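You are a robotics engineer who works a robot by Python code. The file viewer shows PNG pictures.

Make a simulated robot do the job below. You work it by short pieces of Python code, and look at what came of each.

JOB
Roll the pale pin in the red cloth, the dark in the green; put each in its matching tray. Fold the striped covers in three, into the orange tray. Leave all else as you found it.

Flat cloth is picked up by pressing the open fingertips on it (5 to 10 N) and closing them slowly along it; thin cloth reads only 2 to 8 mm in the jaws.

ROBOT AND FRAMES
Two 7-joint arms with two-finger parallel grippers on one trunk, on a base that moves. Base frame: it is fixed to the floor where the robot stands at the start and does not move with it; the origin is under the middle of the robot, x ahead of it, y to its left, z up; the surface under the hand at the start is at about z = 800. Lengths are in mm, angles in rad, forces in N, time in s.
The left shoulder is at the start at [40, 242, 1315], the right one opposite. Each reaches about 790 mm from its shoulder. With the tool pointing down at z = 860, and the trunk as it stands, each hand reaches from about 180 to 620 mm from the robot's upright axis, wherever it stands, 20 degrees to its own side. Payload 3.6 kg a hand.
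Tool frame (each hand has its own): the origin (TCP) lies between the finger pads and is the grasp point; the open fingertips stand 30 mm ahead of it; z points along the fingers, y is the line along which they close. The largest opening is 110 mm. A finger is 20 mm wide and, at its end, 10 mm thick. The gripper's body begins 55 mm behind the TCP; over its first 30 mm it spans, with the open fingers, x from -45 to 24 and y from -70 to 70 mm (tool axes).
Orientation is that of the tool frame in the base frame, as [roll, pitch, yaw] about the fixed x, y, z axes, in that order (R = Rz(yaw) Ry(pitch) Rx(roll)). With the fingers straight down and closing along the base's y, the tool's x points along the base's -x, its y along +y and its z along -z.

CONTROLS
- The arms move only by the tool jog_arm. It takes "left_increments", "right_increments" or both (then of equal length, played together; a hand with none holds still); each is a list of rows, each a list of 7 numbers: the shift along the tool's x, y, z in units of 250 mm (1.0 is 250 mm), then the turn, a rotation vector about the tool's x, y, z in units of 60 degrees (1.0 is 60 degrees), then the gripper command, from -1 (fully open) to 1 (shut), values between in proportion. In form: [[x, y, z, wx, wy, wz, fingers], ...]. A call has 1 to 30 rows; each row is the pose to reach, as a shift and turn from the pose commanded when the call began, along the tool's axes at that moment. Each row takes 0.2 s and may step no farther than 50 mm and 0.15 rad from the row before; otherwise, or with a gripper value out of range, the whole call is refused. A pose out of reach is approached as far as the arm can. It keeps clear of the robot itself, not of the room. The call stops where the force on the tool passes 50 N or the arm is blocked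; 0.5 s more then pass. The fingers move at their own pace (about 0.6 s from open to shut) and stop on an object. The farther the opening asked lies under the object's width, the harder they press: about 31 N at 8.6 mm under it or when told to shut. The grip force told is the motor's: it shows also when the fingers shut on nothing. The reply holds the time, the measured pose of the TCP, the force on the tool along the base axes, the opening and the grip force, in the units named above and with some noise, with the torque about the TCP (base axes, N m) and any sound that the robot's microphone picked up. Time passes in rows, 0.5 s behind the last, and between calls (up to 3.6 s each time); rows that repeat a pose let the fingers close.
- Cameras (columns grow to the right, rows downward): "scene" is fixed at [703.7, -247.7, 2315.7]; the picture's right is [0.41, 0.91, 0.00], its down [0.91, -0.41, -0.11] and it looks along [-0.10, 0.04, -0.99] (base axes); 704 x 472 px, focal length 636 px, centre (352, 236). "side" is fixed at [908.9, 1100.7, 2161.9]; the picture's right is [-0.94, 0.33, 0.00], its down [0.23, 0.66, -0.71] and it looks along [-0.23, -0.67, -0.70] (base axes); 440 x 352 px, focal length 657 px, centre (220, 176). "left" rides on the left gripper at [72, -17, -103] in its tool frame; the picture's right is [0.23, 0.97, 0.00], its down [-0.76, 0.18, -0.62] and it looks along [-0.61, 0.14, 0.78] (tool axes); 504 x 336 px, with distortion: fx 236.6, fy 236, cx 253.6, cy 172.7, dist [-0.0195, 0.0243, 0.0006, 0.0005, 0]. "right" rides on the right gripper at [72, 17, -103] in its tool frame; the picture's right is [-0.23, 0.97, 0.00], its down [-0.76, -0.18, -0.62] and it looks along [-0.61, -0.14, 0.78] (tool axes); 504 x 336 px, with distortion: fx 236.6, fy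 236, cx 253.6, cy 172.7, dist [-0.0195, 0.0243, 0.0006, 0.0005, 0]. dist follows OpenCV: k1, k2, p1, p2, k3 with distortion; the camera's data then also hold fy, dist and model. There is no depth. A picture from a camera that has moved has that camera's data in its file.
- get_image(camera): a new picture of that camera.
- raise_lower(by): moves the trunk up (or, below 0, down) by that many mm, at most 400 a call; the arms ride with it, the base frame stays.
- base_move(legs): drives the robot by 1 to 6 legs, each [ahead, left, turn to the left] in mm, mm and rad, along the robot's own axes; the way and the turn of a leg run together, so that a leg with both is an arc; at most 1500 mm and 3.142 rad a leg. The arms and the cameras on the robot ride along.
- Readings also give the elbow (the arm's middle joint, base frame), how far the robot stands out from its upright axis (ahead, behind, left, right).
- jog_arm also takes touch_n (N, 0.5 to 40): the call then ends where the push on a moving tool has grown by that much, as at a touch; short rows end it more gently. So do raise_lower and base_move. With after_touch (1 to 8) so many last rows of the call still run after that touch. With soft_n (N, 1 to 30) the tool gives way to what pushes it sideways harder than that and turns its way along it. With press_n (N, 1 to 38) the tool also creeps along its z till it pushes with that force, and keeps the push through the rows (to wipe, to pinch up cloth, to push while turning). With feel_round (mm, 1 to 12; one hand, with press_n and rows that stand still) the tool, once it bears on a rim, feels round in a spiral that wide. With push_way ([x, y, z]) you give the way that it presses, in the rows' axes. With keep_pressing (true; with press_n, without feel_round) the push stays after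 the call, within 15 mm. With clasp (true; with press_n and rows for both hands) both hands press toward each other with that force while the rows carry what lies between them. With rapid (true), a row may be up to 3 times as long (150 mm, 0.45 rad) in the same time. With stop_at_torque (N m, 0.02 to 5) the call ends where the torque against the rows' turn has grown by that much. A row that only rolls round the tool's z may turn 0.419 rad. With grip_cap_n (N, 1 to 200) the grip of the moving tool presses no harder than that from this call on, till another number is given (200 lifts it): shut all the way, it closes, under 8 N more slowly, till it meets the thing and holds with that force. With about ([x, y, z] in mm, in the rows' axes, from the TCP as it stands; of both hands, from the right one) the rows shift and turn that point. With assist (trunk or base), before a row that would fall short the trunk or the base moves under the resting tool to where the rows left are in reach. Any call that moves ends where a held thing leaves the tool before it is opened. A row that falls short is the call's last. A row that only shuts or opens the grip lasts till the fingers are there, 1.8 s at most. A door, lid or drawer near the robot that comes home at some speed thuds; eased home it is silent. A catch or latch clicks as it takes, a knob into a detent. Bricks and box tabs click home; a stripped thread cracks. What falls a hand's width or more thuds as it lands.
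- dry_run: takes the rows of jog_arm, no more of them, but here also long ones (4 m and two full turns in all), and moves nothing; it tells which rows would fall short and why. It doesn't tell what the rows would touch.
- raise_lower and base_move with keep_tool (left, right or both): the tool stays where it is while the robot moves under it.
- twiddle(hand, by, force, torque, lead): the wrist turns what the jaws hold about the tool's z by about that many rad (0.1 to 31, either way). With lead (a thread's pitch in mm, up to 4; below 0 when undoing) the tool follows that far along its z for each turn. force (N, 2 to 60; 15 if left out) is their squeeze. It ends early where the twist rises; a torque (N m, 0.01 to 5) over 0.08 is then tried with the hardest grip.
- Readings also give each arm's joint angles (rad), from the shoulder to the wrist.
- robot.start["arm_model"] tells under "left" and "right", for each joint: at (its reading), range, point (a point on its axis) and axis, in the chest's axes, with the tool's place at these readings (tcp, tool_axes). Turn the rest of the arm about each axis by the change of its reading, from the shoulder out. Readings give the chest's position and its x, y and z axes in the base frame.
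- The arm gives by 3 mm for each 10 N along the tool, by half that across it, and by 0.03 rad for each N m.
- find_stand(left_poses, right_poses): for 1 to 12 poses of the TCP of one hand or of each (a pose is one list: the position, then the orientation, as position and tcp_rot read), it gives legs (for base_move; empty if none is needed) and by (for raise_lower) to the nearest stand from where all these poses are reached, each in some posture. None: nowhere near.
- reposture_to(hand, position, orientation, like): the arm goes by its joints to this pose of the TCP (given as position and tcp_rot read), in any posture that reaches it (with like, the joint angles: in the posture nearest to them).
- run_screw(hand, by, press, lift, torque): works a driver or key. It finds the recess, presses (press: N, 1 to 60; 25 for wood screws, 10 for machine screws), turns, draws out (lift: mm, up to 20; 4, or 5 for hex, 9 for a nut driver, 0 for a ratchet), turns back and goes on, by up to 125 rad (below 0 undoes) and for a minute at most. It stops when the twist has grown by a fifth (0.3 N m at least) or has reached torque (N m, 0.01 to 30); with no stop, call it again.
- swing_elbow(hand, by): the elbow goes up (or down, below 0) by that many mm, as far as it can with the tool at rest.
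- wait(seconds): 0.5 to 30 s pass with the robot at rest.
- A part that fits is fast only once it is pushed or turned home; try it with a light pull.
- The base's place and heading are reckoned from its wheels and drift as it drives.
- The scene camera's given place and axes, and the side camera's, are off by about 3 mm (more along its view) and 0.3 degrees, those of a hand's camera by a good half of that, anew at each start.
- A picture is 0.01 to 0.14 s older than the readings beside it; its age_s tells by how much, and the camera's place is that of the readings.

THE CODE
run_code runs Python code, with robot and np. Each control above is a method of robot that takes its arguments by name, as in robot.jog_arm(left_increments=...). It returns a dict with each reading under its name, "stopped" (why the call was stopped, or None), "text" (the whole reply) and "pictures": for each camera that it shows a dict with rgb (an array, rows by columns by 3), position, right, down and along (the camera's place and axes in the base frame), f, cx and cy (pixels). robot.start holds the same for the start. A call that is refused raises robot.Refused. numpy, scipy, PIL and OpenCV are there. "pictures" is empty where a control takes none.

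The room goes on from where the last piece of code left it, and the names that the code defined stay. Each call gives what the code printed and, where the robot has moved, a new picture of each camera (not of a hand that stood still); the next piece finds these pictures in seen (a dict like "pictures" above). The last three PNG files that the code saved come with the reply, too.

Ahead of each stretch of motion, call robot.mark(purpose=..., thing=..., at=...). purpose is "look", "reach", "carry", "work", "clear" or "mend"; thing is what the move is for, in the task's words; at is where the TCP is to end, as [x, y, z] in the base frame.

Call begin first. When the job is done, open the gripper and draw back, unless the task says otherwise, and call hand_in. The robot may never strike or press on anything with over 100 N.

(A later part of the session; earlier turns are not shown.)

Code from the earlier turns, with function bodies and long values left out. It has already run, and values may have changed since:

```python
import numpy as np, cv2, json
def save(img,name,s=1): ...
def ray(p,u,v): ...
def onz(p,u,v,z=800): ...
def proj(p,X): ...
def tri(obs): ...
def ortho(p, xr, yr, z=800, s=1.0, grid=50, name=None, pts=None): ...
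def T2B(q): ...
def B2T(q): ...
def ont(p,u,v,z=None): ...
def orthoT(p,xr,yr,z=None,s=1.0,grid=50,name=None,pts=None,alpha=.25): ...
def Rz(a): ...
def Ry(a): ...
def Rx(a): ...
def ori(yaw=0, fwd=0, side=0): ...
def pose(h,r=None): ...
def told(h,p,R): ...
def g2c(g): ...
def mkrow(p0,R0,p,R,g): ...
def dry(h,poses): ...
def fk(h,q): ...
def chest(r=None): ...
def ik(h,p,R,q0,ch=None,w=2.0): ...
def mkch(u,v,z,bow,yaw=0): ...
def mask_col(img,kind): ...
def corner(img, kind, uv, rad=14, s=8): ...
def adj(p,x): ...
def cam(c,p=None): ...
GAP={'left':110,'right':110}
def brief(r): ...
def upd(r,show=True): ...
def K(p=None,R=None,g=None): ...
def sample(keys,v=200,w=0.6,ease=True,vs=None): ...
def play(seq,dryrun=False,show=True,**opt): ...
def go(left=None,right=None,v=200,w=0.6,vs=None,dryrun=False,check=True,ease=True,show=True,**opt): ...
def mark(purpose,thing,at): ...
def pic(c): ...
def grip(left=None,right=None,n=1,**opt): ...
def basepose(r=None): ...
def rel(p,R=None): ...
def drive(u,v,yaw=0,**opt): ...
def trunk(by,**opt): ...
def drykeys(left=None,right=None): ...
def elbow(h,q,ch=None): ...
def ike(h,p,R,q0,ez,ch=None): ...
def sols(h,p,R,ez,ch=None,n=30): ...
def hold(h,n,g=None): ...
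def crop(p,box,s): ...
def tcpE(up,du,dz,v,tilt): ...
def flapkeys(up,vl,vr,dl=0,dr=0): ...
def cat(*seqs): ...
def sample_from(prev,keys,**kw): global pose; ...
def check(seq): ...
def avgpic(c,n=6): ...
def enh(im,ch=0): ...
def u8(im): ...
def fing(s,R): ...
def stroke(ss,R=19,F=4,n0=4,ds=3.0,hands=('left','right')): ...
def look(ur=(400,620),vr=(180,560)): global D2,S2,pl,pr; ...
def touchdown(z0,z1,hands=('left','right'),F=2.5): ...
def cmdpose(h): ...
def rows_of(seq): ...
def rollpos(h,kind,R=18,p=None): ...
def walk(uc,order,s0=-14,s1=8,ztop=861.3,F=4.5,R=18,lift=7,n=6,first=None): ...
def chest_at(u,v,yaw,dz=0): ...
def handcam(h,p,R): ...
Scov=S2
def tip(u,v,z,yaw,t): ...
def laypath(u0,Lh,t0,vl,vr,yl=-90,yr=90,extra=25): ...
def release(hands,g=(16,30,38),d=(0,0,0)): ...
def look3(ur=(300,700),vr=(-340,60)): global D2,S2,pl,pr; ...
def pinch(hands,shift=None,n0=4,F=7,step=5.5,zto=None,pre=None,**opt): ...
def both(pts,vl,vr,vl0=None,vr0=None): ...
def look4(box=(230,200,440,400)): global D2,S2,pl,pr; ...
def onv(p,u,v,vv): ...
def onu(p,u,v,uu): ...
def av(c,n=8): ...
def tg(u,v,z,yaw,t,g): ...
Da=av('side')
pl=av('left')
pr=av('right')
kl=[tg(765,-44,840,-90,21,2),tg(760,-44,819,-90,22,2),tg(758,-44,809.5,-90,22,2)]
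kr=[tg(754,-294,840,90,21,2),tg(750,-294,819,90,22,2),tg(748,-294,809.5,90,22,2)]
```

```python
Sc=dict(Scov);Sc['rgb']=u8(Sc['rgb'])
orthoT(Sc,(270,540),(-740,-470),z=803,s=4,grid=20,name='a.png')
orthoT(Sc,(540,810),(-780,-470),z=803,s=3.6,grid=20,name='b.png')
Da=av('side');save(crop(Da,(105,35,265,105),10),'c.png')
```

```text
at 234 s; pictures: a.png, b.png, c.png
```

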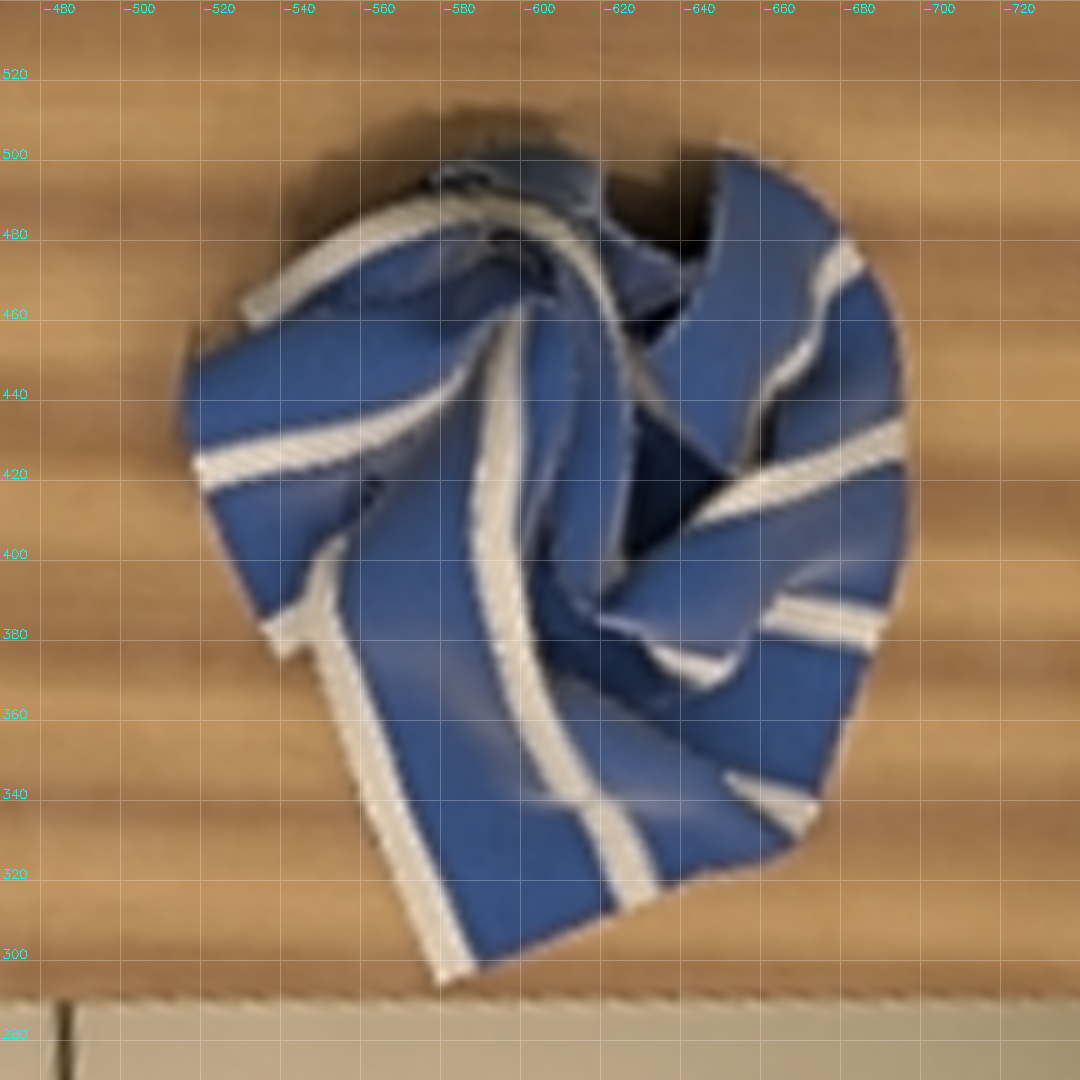

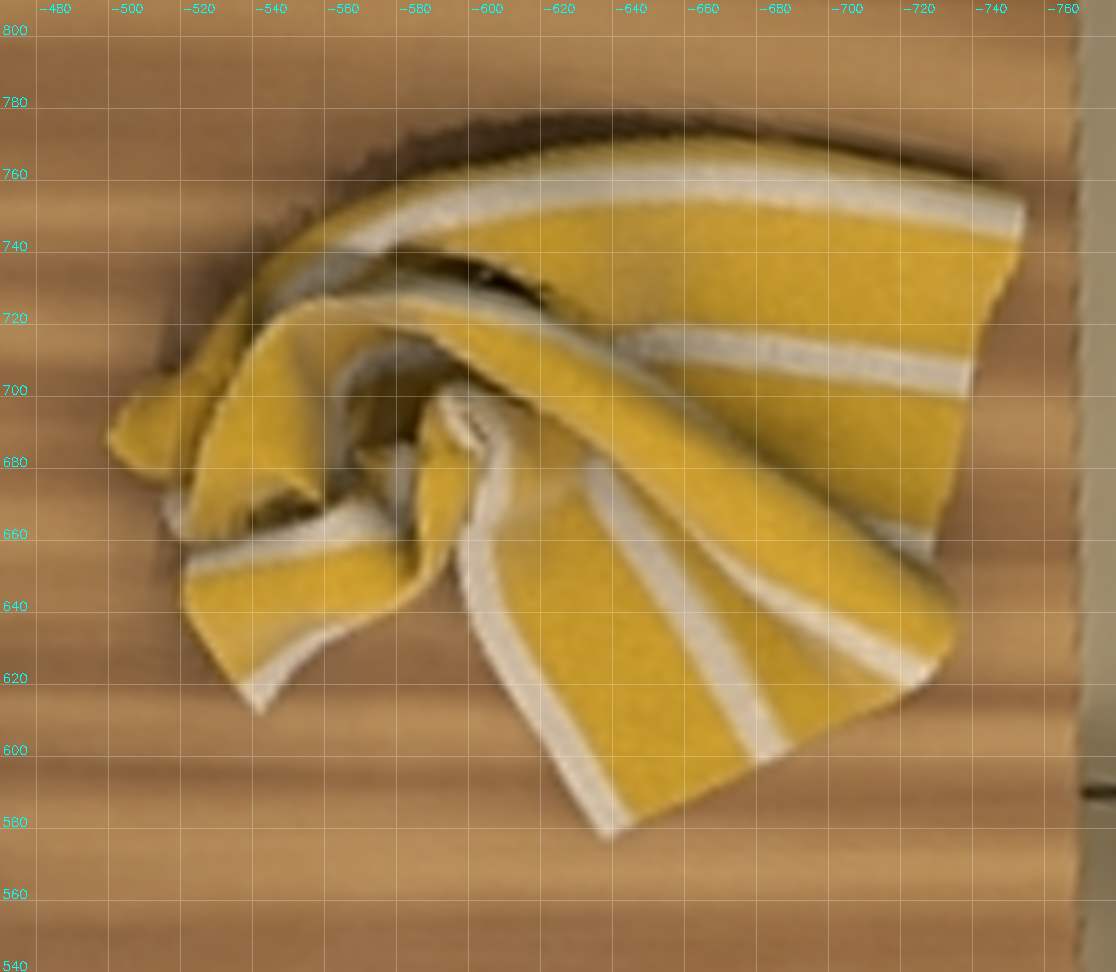

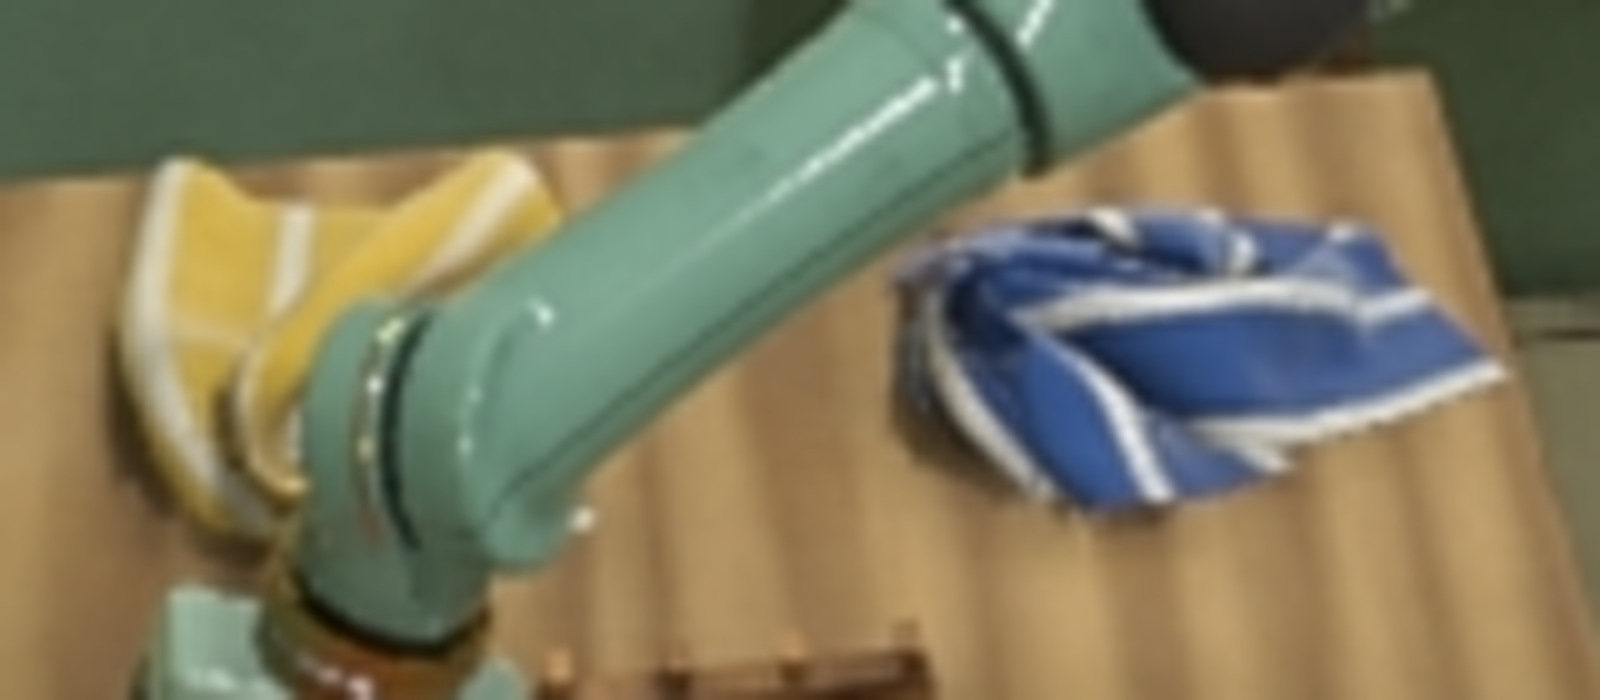

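```python
s1=sample({'left':[tg(757.5,-44,806,-90,22,2)],'right':[tg(747.5,-294,806,90,22,2)]},v=18,ease=False)
PB=np.array([330.3,-589.0])
kl=[tg(750,-44,845,-90,21,2),tg(720,-30,900,-90,17,10),tg(600,40,930,-90,6,30),tg(500,120,935,-90,0,36),tg(470,140,930,-90,0,36)]
kr=[tg(742,-294,845,90,21,2),tg(710,-305,900,90,17,10),tg(520,-430,915,100,6,30),tg(355,-565,885,111,0,34),tg(PB[0],PB[1],845,113,0,34)]
s2=sample_from(s1,{'left':kl,'right':kr},vs=[140,200,240,240,120],w=0.6)
check(cat(s1,s2))
mark('work','grey striped cover',s1['right'][-1][0])
r=play(s1)
if not r['stopped']:
    mark('reach','blue striped cover',kr[-1][0])
    r=play(s2)
S2=av('scene');pr=av('right');D2=av('side')
orthoT(pr,(270,420),(-670,-510),z=800.5,s=6,grid=10,name='a.png')
orthoT(S2,(680,960),(-370,30),z=808,s=3,grid=20,name='b.png')
save(crop(D2,(45,105,165,225),8),'c.png')
```

```text
t=235.0 stop=None
 left p=[745.7 -43.9 833.2] z=[ 0.37  0.   -0.93] yaw=-90.4 F=[0.4 0.7 1.7] gap=0.0 grip=24.4 q=[ 1.18  0.13 -0.96  0.72  1.04 -1.36 -0.66]
 right p=[ 735.6 -294.   833.6] z=[ 0.37  0.   -0.93] yaw=89.9 F=[0.1 0.  0.8] gap=0.0 grip=24.5 q=[ 1.33  0.06 -1.41  0.66  1.33 -1.22 -0.57]
 left joints allow a turn about the tool's z of: [2.269, -3.84] | right joints allow a turn about the tool's z of: [3.665, -2.443]
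t=239.1 stop=None
 left p=[468.9 138.5 960.7] z=[-0. -0. -1.] yaw=-89.5 F=[ 0.5  0.3 -0.3] gap=35.1 grip=0.0 q=[ 0.94  1.16 -0.81  2.1   2.09 -2.16  0.02]
 right p=[ 329.6 -588.2  875.8] z=[-0. -0. -1.] yaw=113.0 F=[ 0.4 -0.  -0.1] gap=34.0 grip=0.0 q=[ 1.11  1.65 -1.52  2.33  1.59 -1.36 -0.86]
 left joints allow a turn about the tool's z of: [3.316, -2.967] | right joints allow a turn about the tool's z of: [3.84, -2.094]
at 239 s; pictures: scene, right, left, side, a.png, b.png, c.png
```

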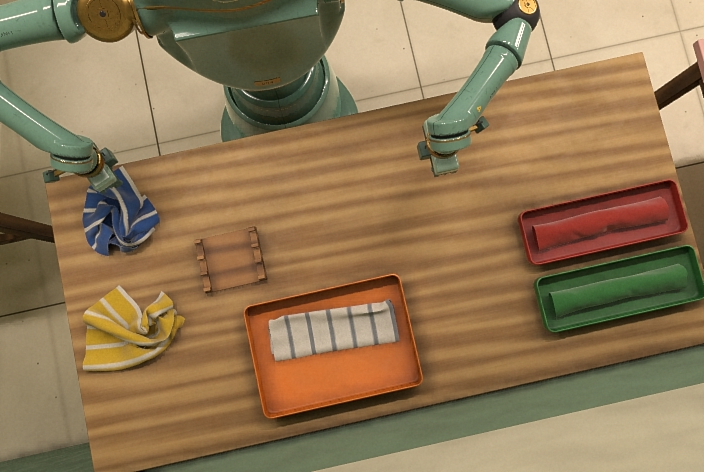

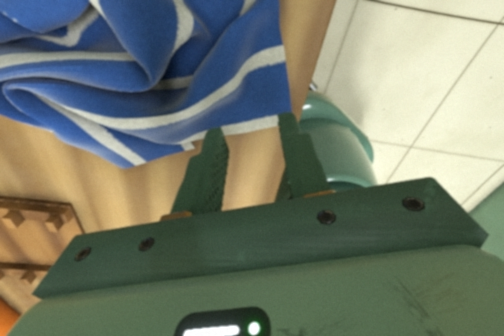

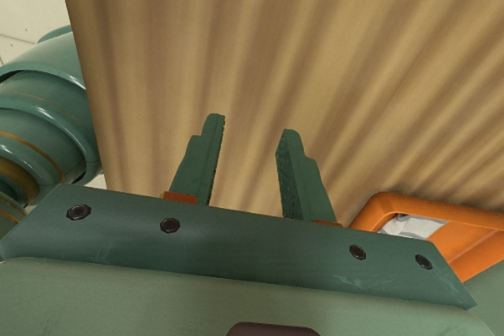

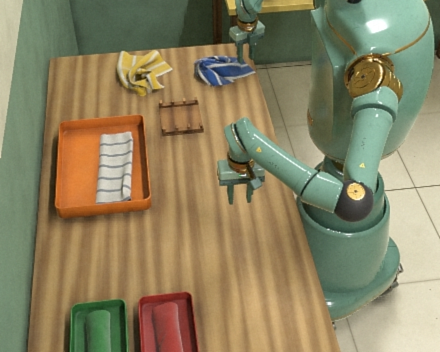

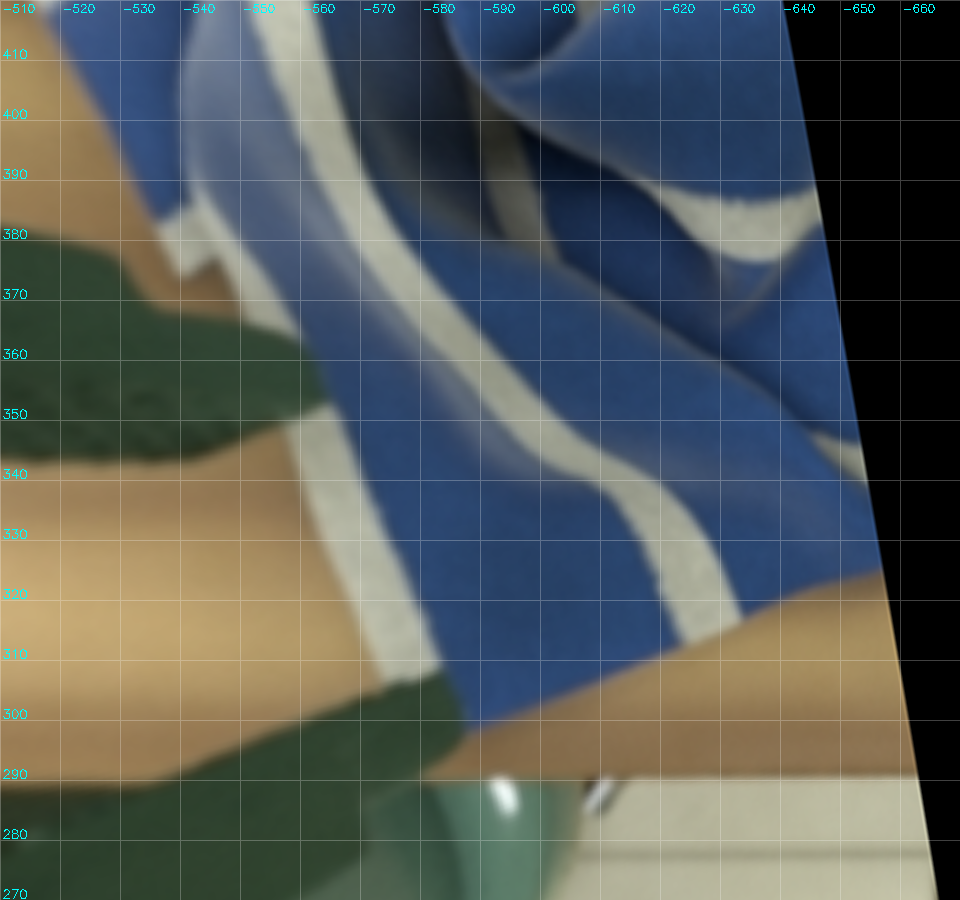

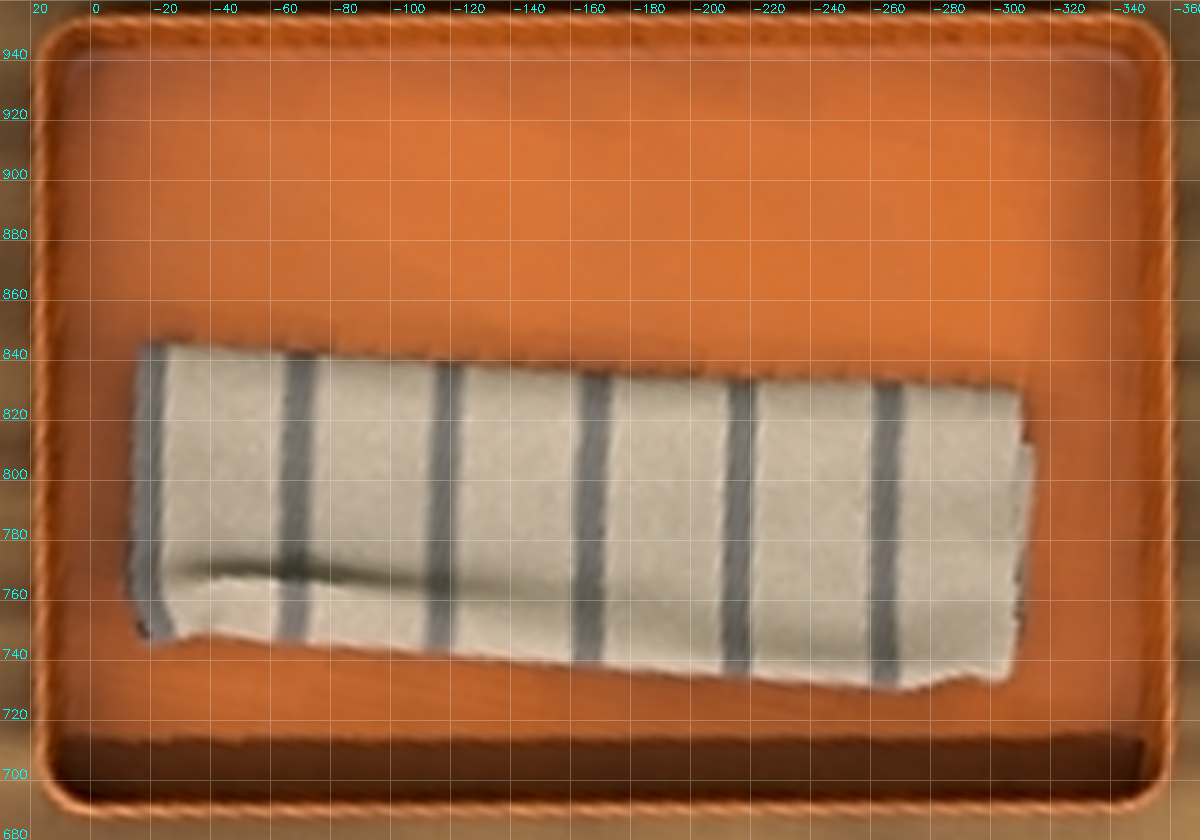

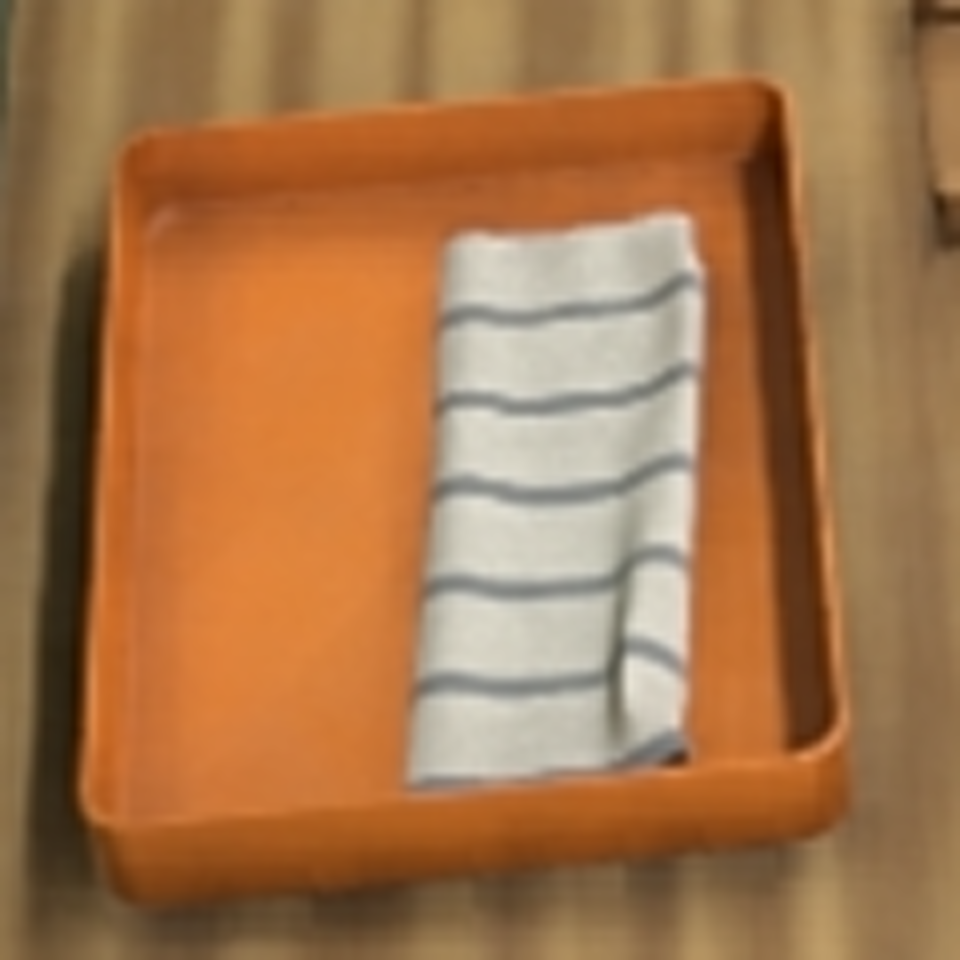

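```python
mark('reach','blue striped cover',[330,-588,829])
s=sample({'right':[K([330,-588,838],ori(113,0),34)]},v=110,ease=False)
r=play(s,show=False)
r=pinch(['right'],shift={'right':(2,1,0)},n0=4,F=7,zto=832,pre={'right':(330,-588)})
pr=av('right');save(crop(pr,(140,30,380,220),4.5),'a.png')
```

```text
t=243.9 stop=None
 left p=[468.8 138.7 960.7] z=[-0.   -0.01 -1.  ] yaw=-89.5 F=[ 0.7  0.2 -0.1] gap=35.1 grip=0.1 q=[ 0.94  1.16 -0.81  2.1   2.1  -2.16  0.02]
 right p=[ 331.7 -587.2  828.7] z=[ 0.   -0.01 -1.  ] yaw=113.0 F=[-1.1 -0.5  7.2] gap=2.2 grip=30.3 q=[ 1.03  1.56 -1.58  2.23  1.43 -1.24 -0.86]
 right joints allow a turn about the tool's z of: [3.84, -2.094]
at 244 s; pictures: scene, right, side, a.png
```

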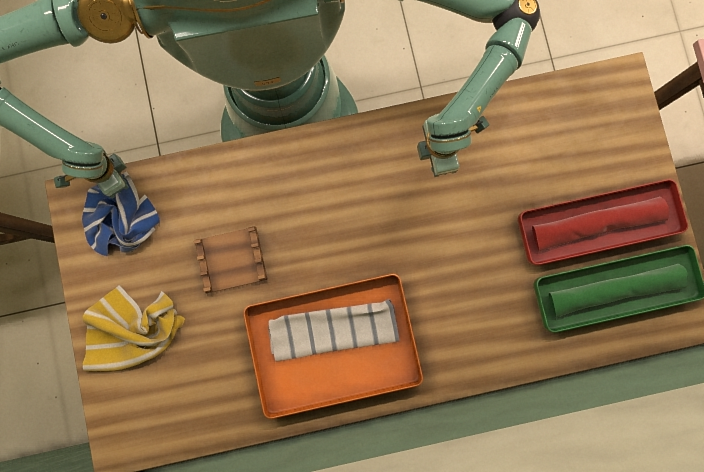

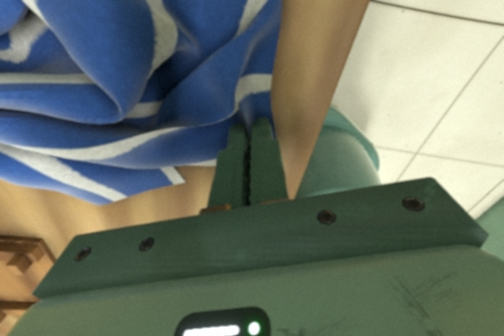

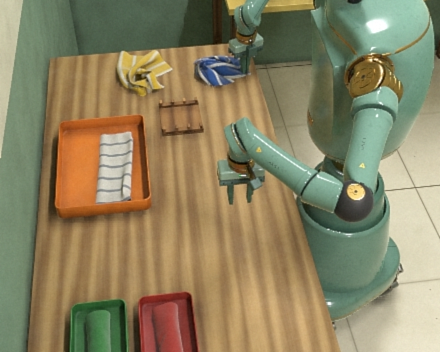

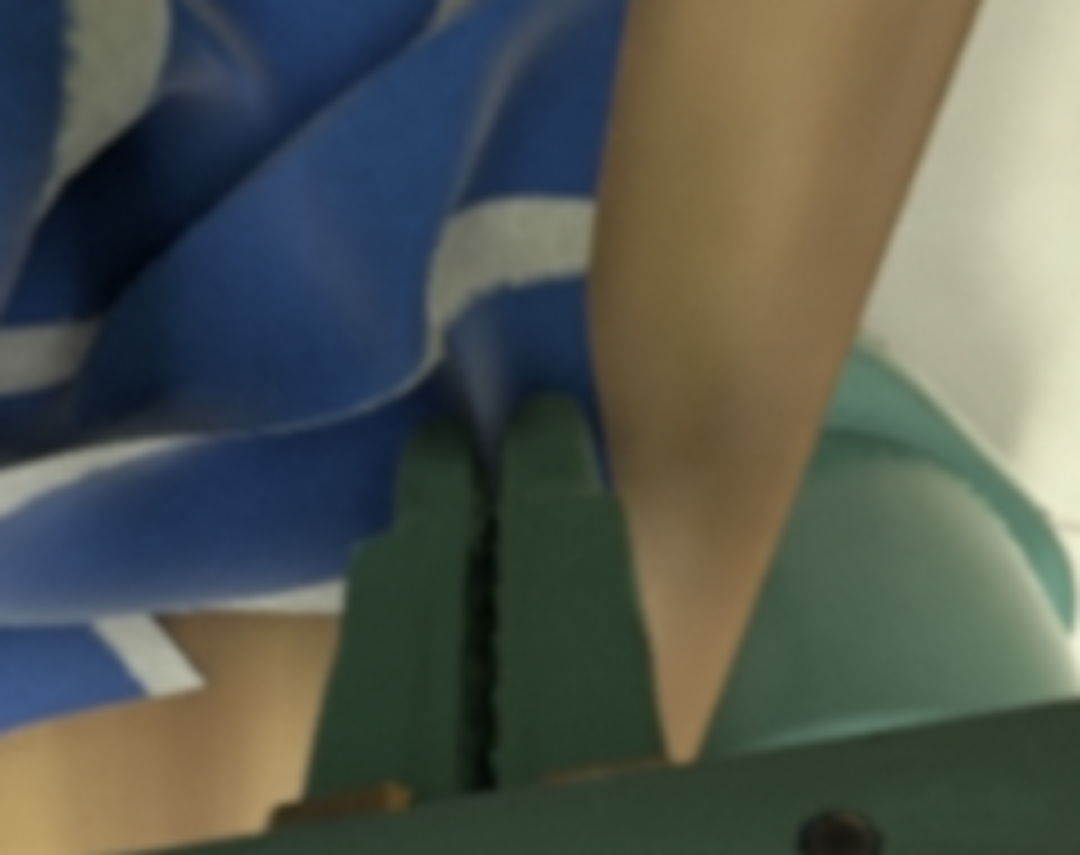

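```python
kr=[tg(334,-575,815,113,0,0),tg(350,-510,828,106,0,0),tg(378,-400,830,96,0,0),tg(392,-270,830,90,0,0)]
mark('work','blue striped cover',kr[-1][0])
r=go(right=kr,vs=[90,170,190,190])
S2=av('scene');pr=av('right');D2=av('side')
orthoT(S2,(270,560),(-720,-200),z=803,s=3,grid=20,name='a.png')
save(crop(D2,(170,45,290,165),8),'c.png')
```

```text
t=246.6 stop=None
 left p=[469.3 138.5 960.6] z=[-0. -0. -1.] yaw=-89.5 F=[0.5 0.6 0.1] gap=35.1 grip=0.1 q=[ 0.94  1.16 -0.81  2.1   2.1  -2.16  0.03]
 right p=[ 392.9 -269.9  860.6] z=[ 0.  0. -1.] yaw=90.0 F=[0.2 0.2 0. ] gap=2.2 grip=31.2 q=[ 1.27  0.51 -1.63  2.13  1.7  -1.87  0.64]
 right joints allow a turn about the tool's z of: [2.269, -3.665]
at 247 s; pictures: scene, right, side, a.png, c.png
```

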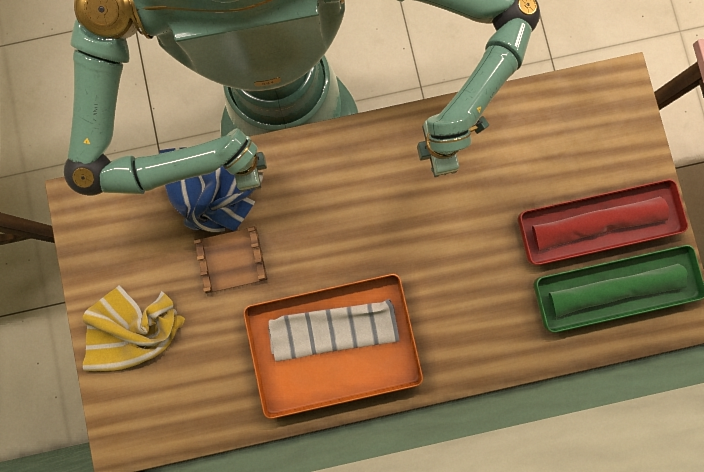

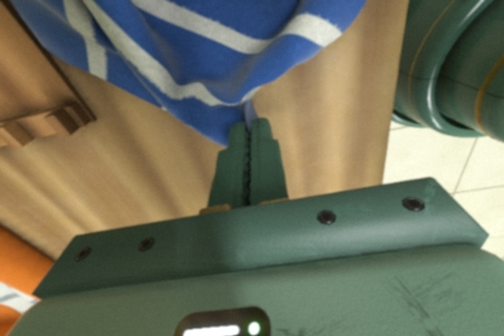

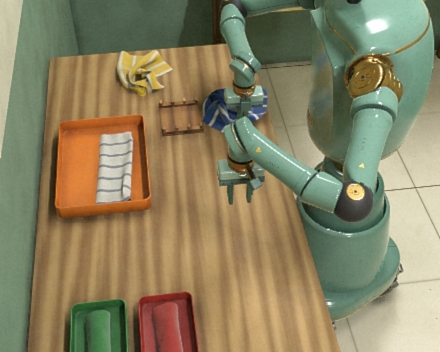

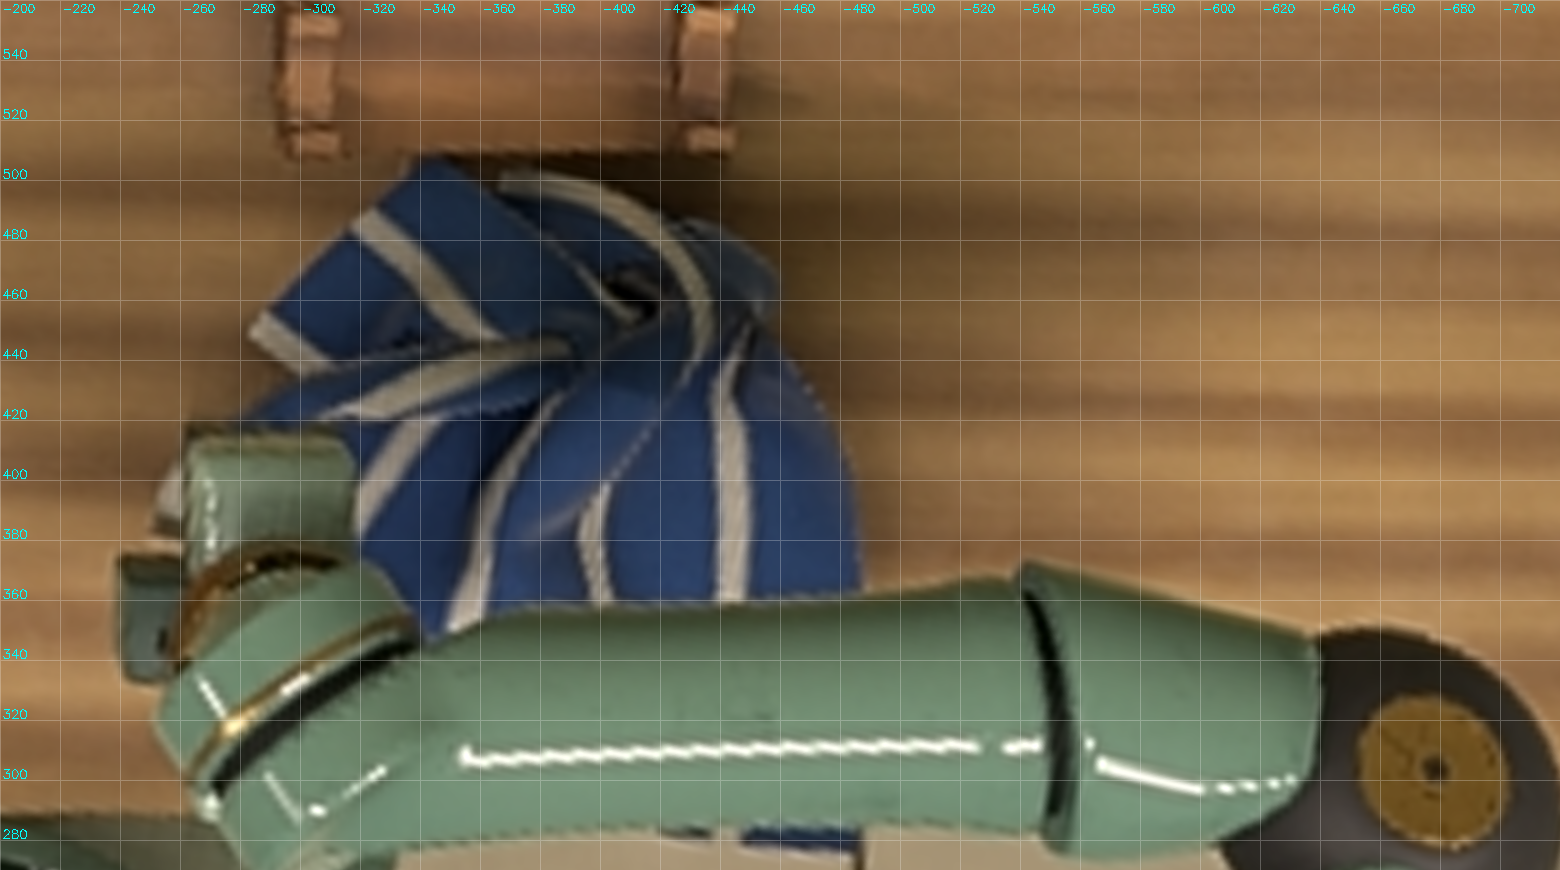

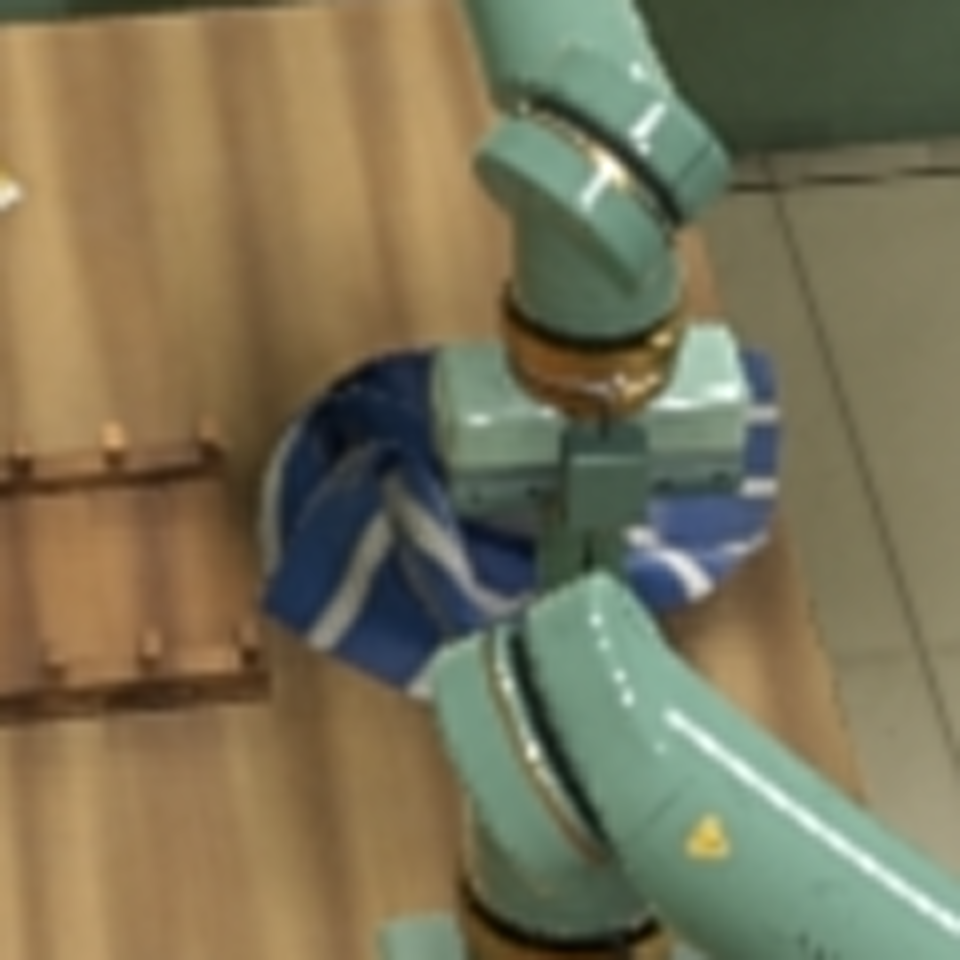

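```python
kr=[tg(397,-185,828,90,0,0),tg(425,-110,826,90,0,0),tg(466,-45,820,90,0,0),tg(470,0,804,90,0,0)]
mark('work','blue striped cover',kr[-1][0])
r=go(right=kr,vs=[170,170,160,120])
S2=av('scene');pr=av('right');D2=av('side')
orthoT(S2,(270,660),(-340,100),z=803,s=3,grid=20,name='a.png')
save(crop(D2,(150,100,310,240),7),'c.png')
```

```text
Traceback (most recent call last):
  File "code93", line 3, in <module>
    r=go(right=kr,vs=[170,170,160,120])
  File "code9", line 74, in go
    if 'short' in t: raise RuntimeError(t)
                     ^^^^^^^^^^^^^^^^^^^^^
RuntimeError: right hand would fall short: row 11 (row 11: joint 2 at its end (1 is at the shoulder); short by 12.0 mm and 0.0 rad; the last pose is in reach with the trunk moved by -50.0 mm; with assist the robot looks for a place from which the rows are in reach)
at 247 s; pictures: scene, side
```

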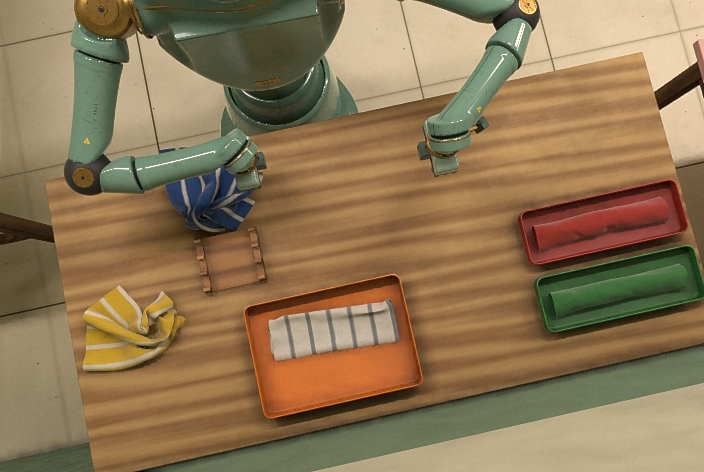

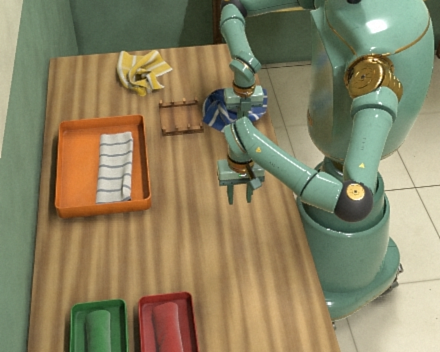

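```python
kr=[tg(398,-195,828,90,0,0),tg(428,-125,826,90,0,0),tg(468,-65,820,90,0,0),tg(472,-22,804,90,0,0)]
mark('work','blue striped cover',kr[-1][0])
r=go(right=kr,vs=[170,170,160,120])
S2=av('scene');pr=av('right');D2=av('side')
orthoT(S2,(270,660),(-340,100),z=803,s=3,grid=20,name='a.png')
save(crop(D2,(150,100,310,240),7),'c.png')
```

```text
t=249.3 stop=None
 left p=[469.3 138.5 960.5] z=[-0.   -0.01 -1.  ] yaw=-89.5 F=[0.5 0.8 0.2] gap=35.1 grip=0.0 q=[ 0.94  1.16 -0.81  2.1   2.1  -2.16  0.02]
 right p=[472.6 -22.4 833.3] z=[ 0. -0. -1.] yaw=90.0 F=[0.3 0.2 0.8] gap=2.2 grip=30.7 q=[ 1.23 -0.37 -1.55  0.96  1.64 -1.77  0.3 ]
 right joints allow a turn about the tool's z of: [2.793, -3.316]
at 249 s; pictures: scene, right, side, a.png, c.png
```

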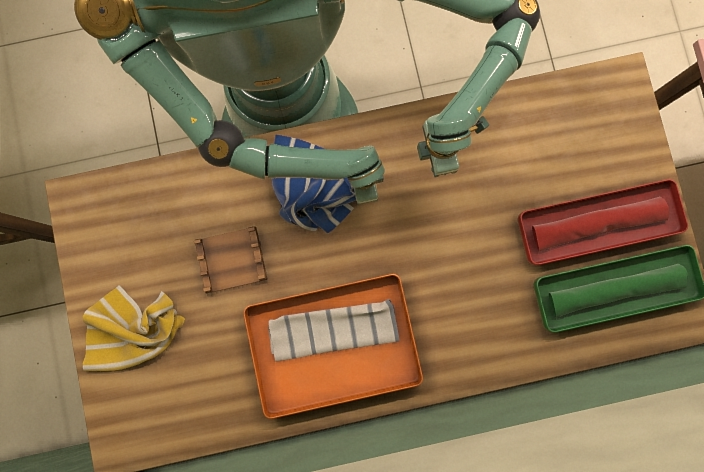

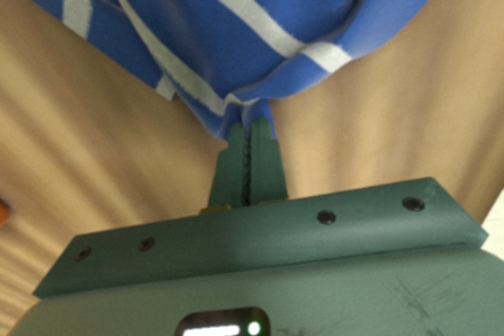

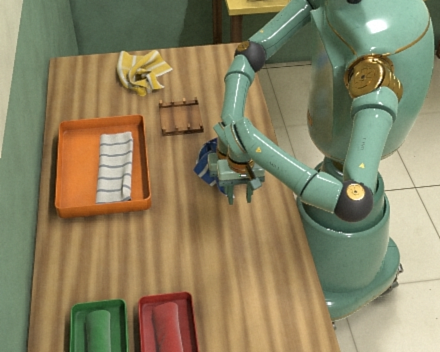

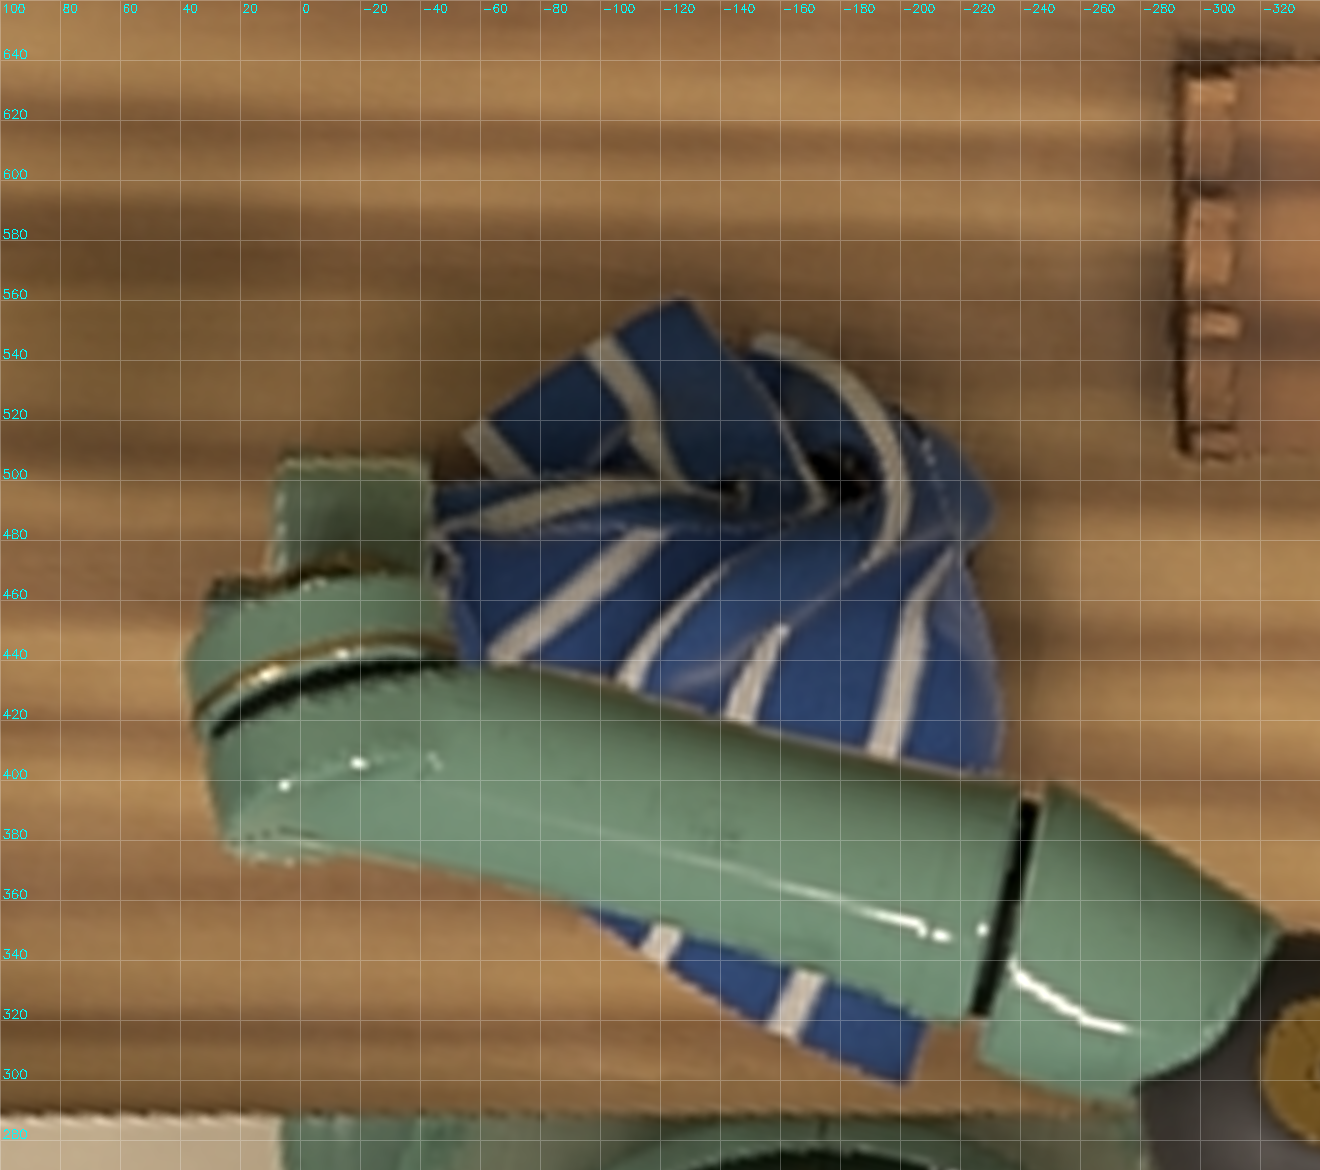

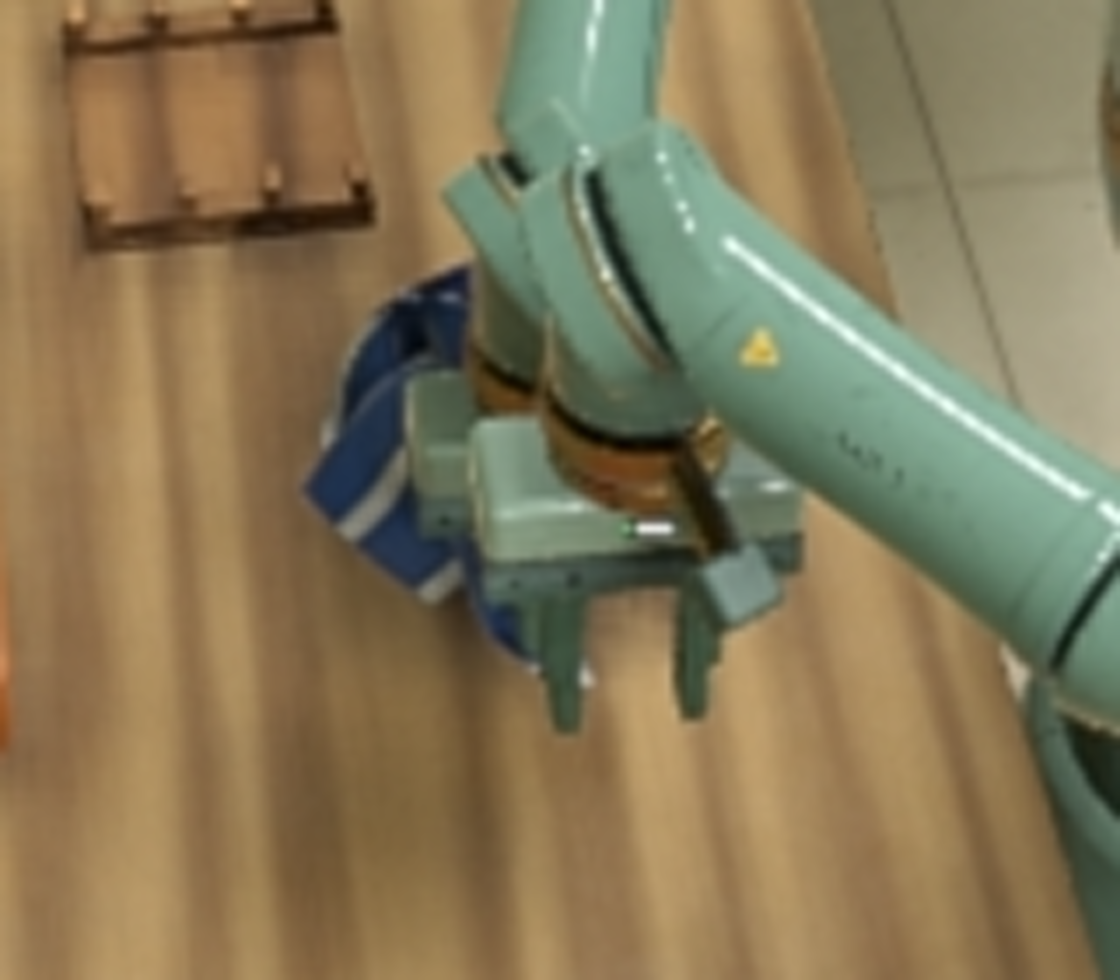

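```python
s1=release(['right'],g=(14,26,32))
s1['left']=[(pose('left')[0],pose('left')[1],GAP['left'])]*3
kr=[tg(470,-24,845,90,0,32),tg(410,-100,868,84,0,34),tg(345,-180,860,75,0,34),tg(333,-191,838,73,0,34)]
kl=[tg(470,132,925,-90,0,35),tg(471,70,895,-90,0,34),tg(472,-8,862,-90,0,32),tg(472,-21,840,-90,0,32)]
s2=sample_from(s1,{'left':kl,'right':kr},vs=[130,200,200,110])
check(cat(s1,s2))
check({'right':[tg(333,-191,815,73,0,34),tg(333,-191,798,73,0,34)]})
mark('reach','blue striped cover',kr[-1][0])
r=play(cat(s1,s2))
look3((270,620),(-300,60))
```

```text
t=252.4 stop=None
 left p=[471.4 -20.9 868.9] z=[-0.    0.01 -1.  ] yaw=-90.1 F=[-0.   0.5  0.2] gap=31.8 grip=0.1 q=[ 0.92  0.67 -1.06  2.    1.78 -2.21  0.34]
 right p=[ 332.3 -190.2  869. ] z=[-0.01 -0.   -1.  ] yaw=73.1 F=[0.5 0.5 0.1] gap=32.6 grip=0.2 q=[ 1.31  0.21 -1.73  2.13  1.74 -1.92  1.26]
 left joints allow a turn about the tool's z of: [3.491, -2.618] | right joints allow a turn about the tool's z of: [0.524, -4.363]
at 252 s; pictures: scene, right, left, side, a.png, b.png
```

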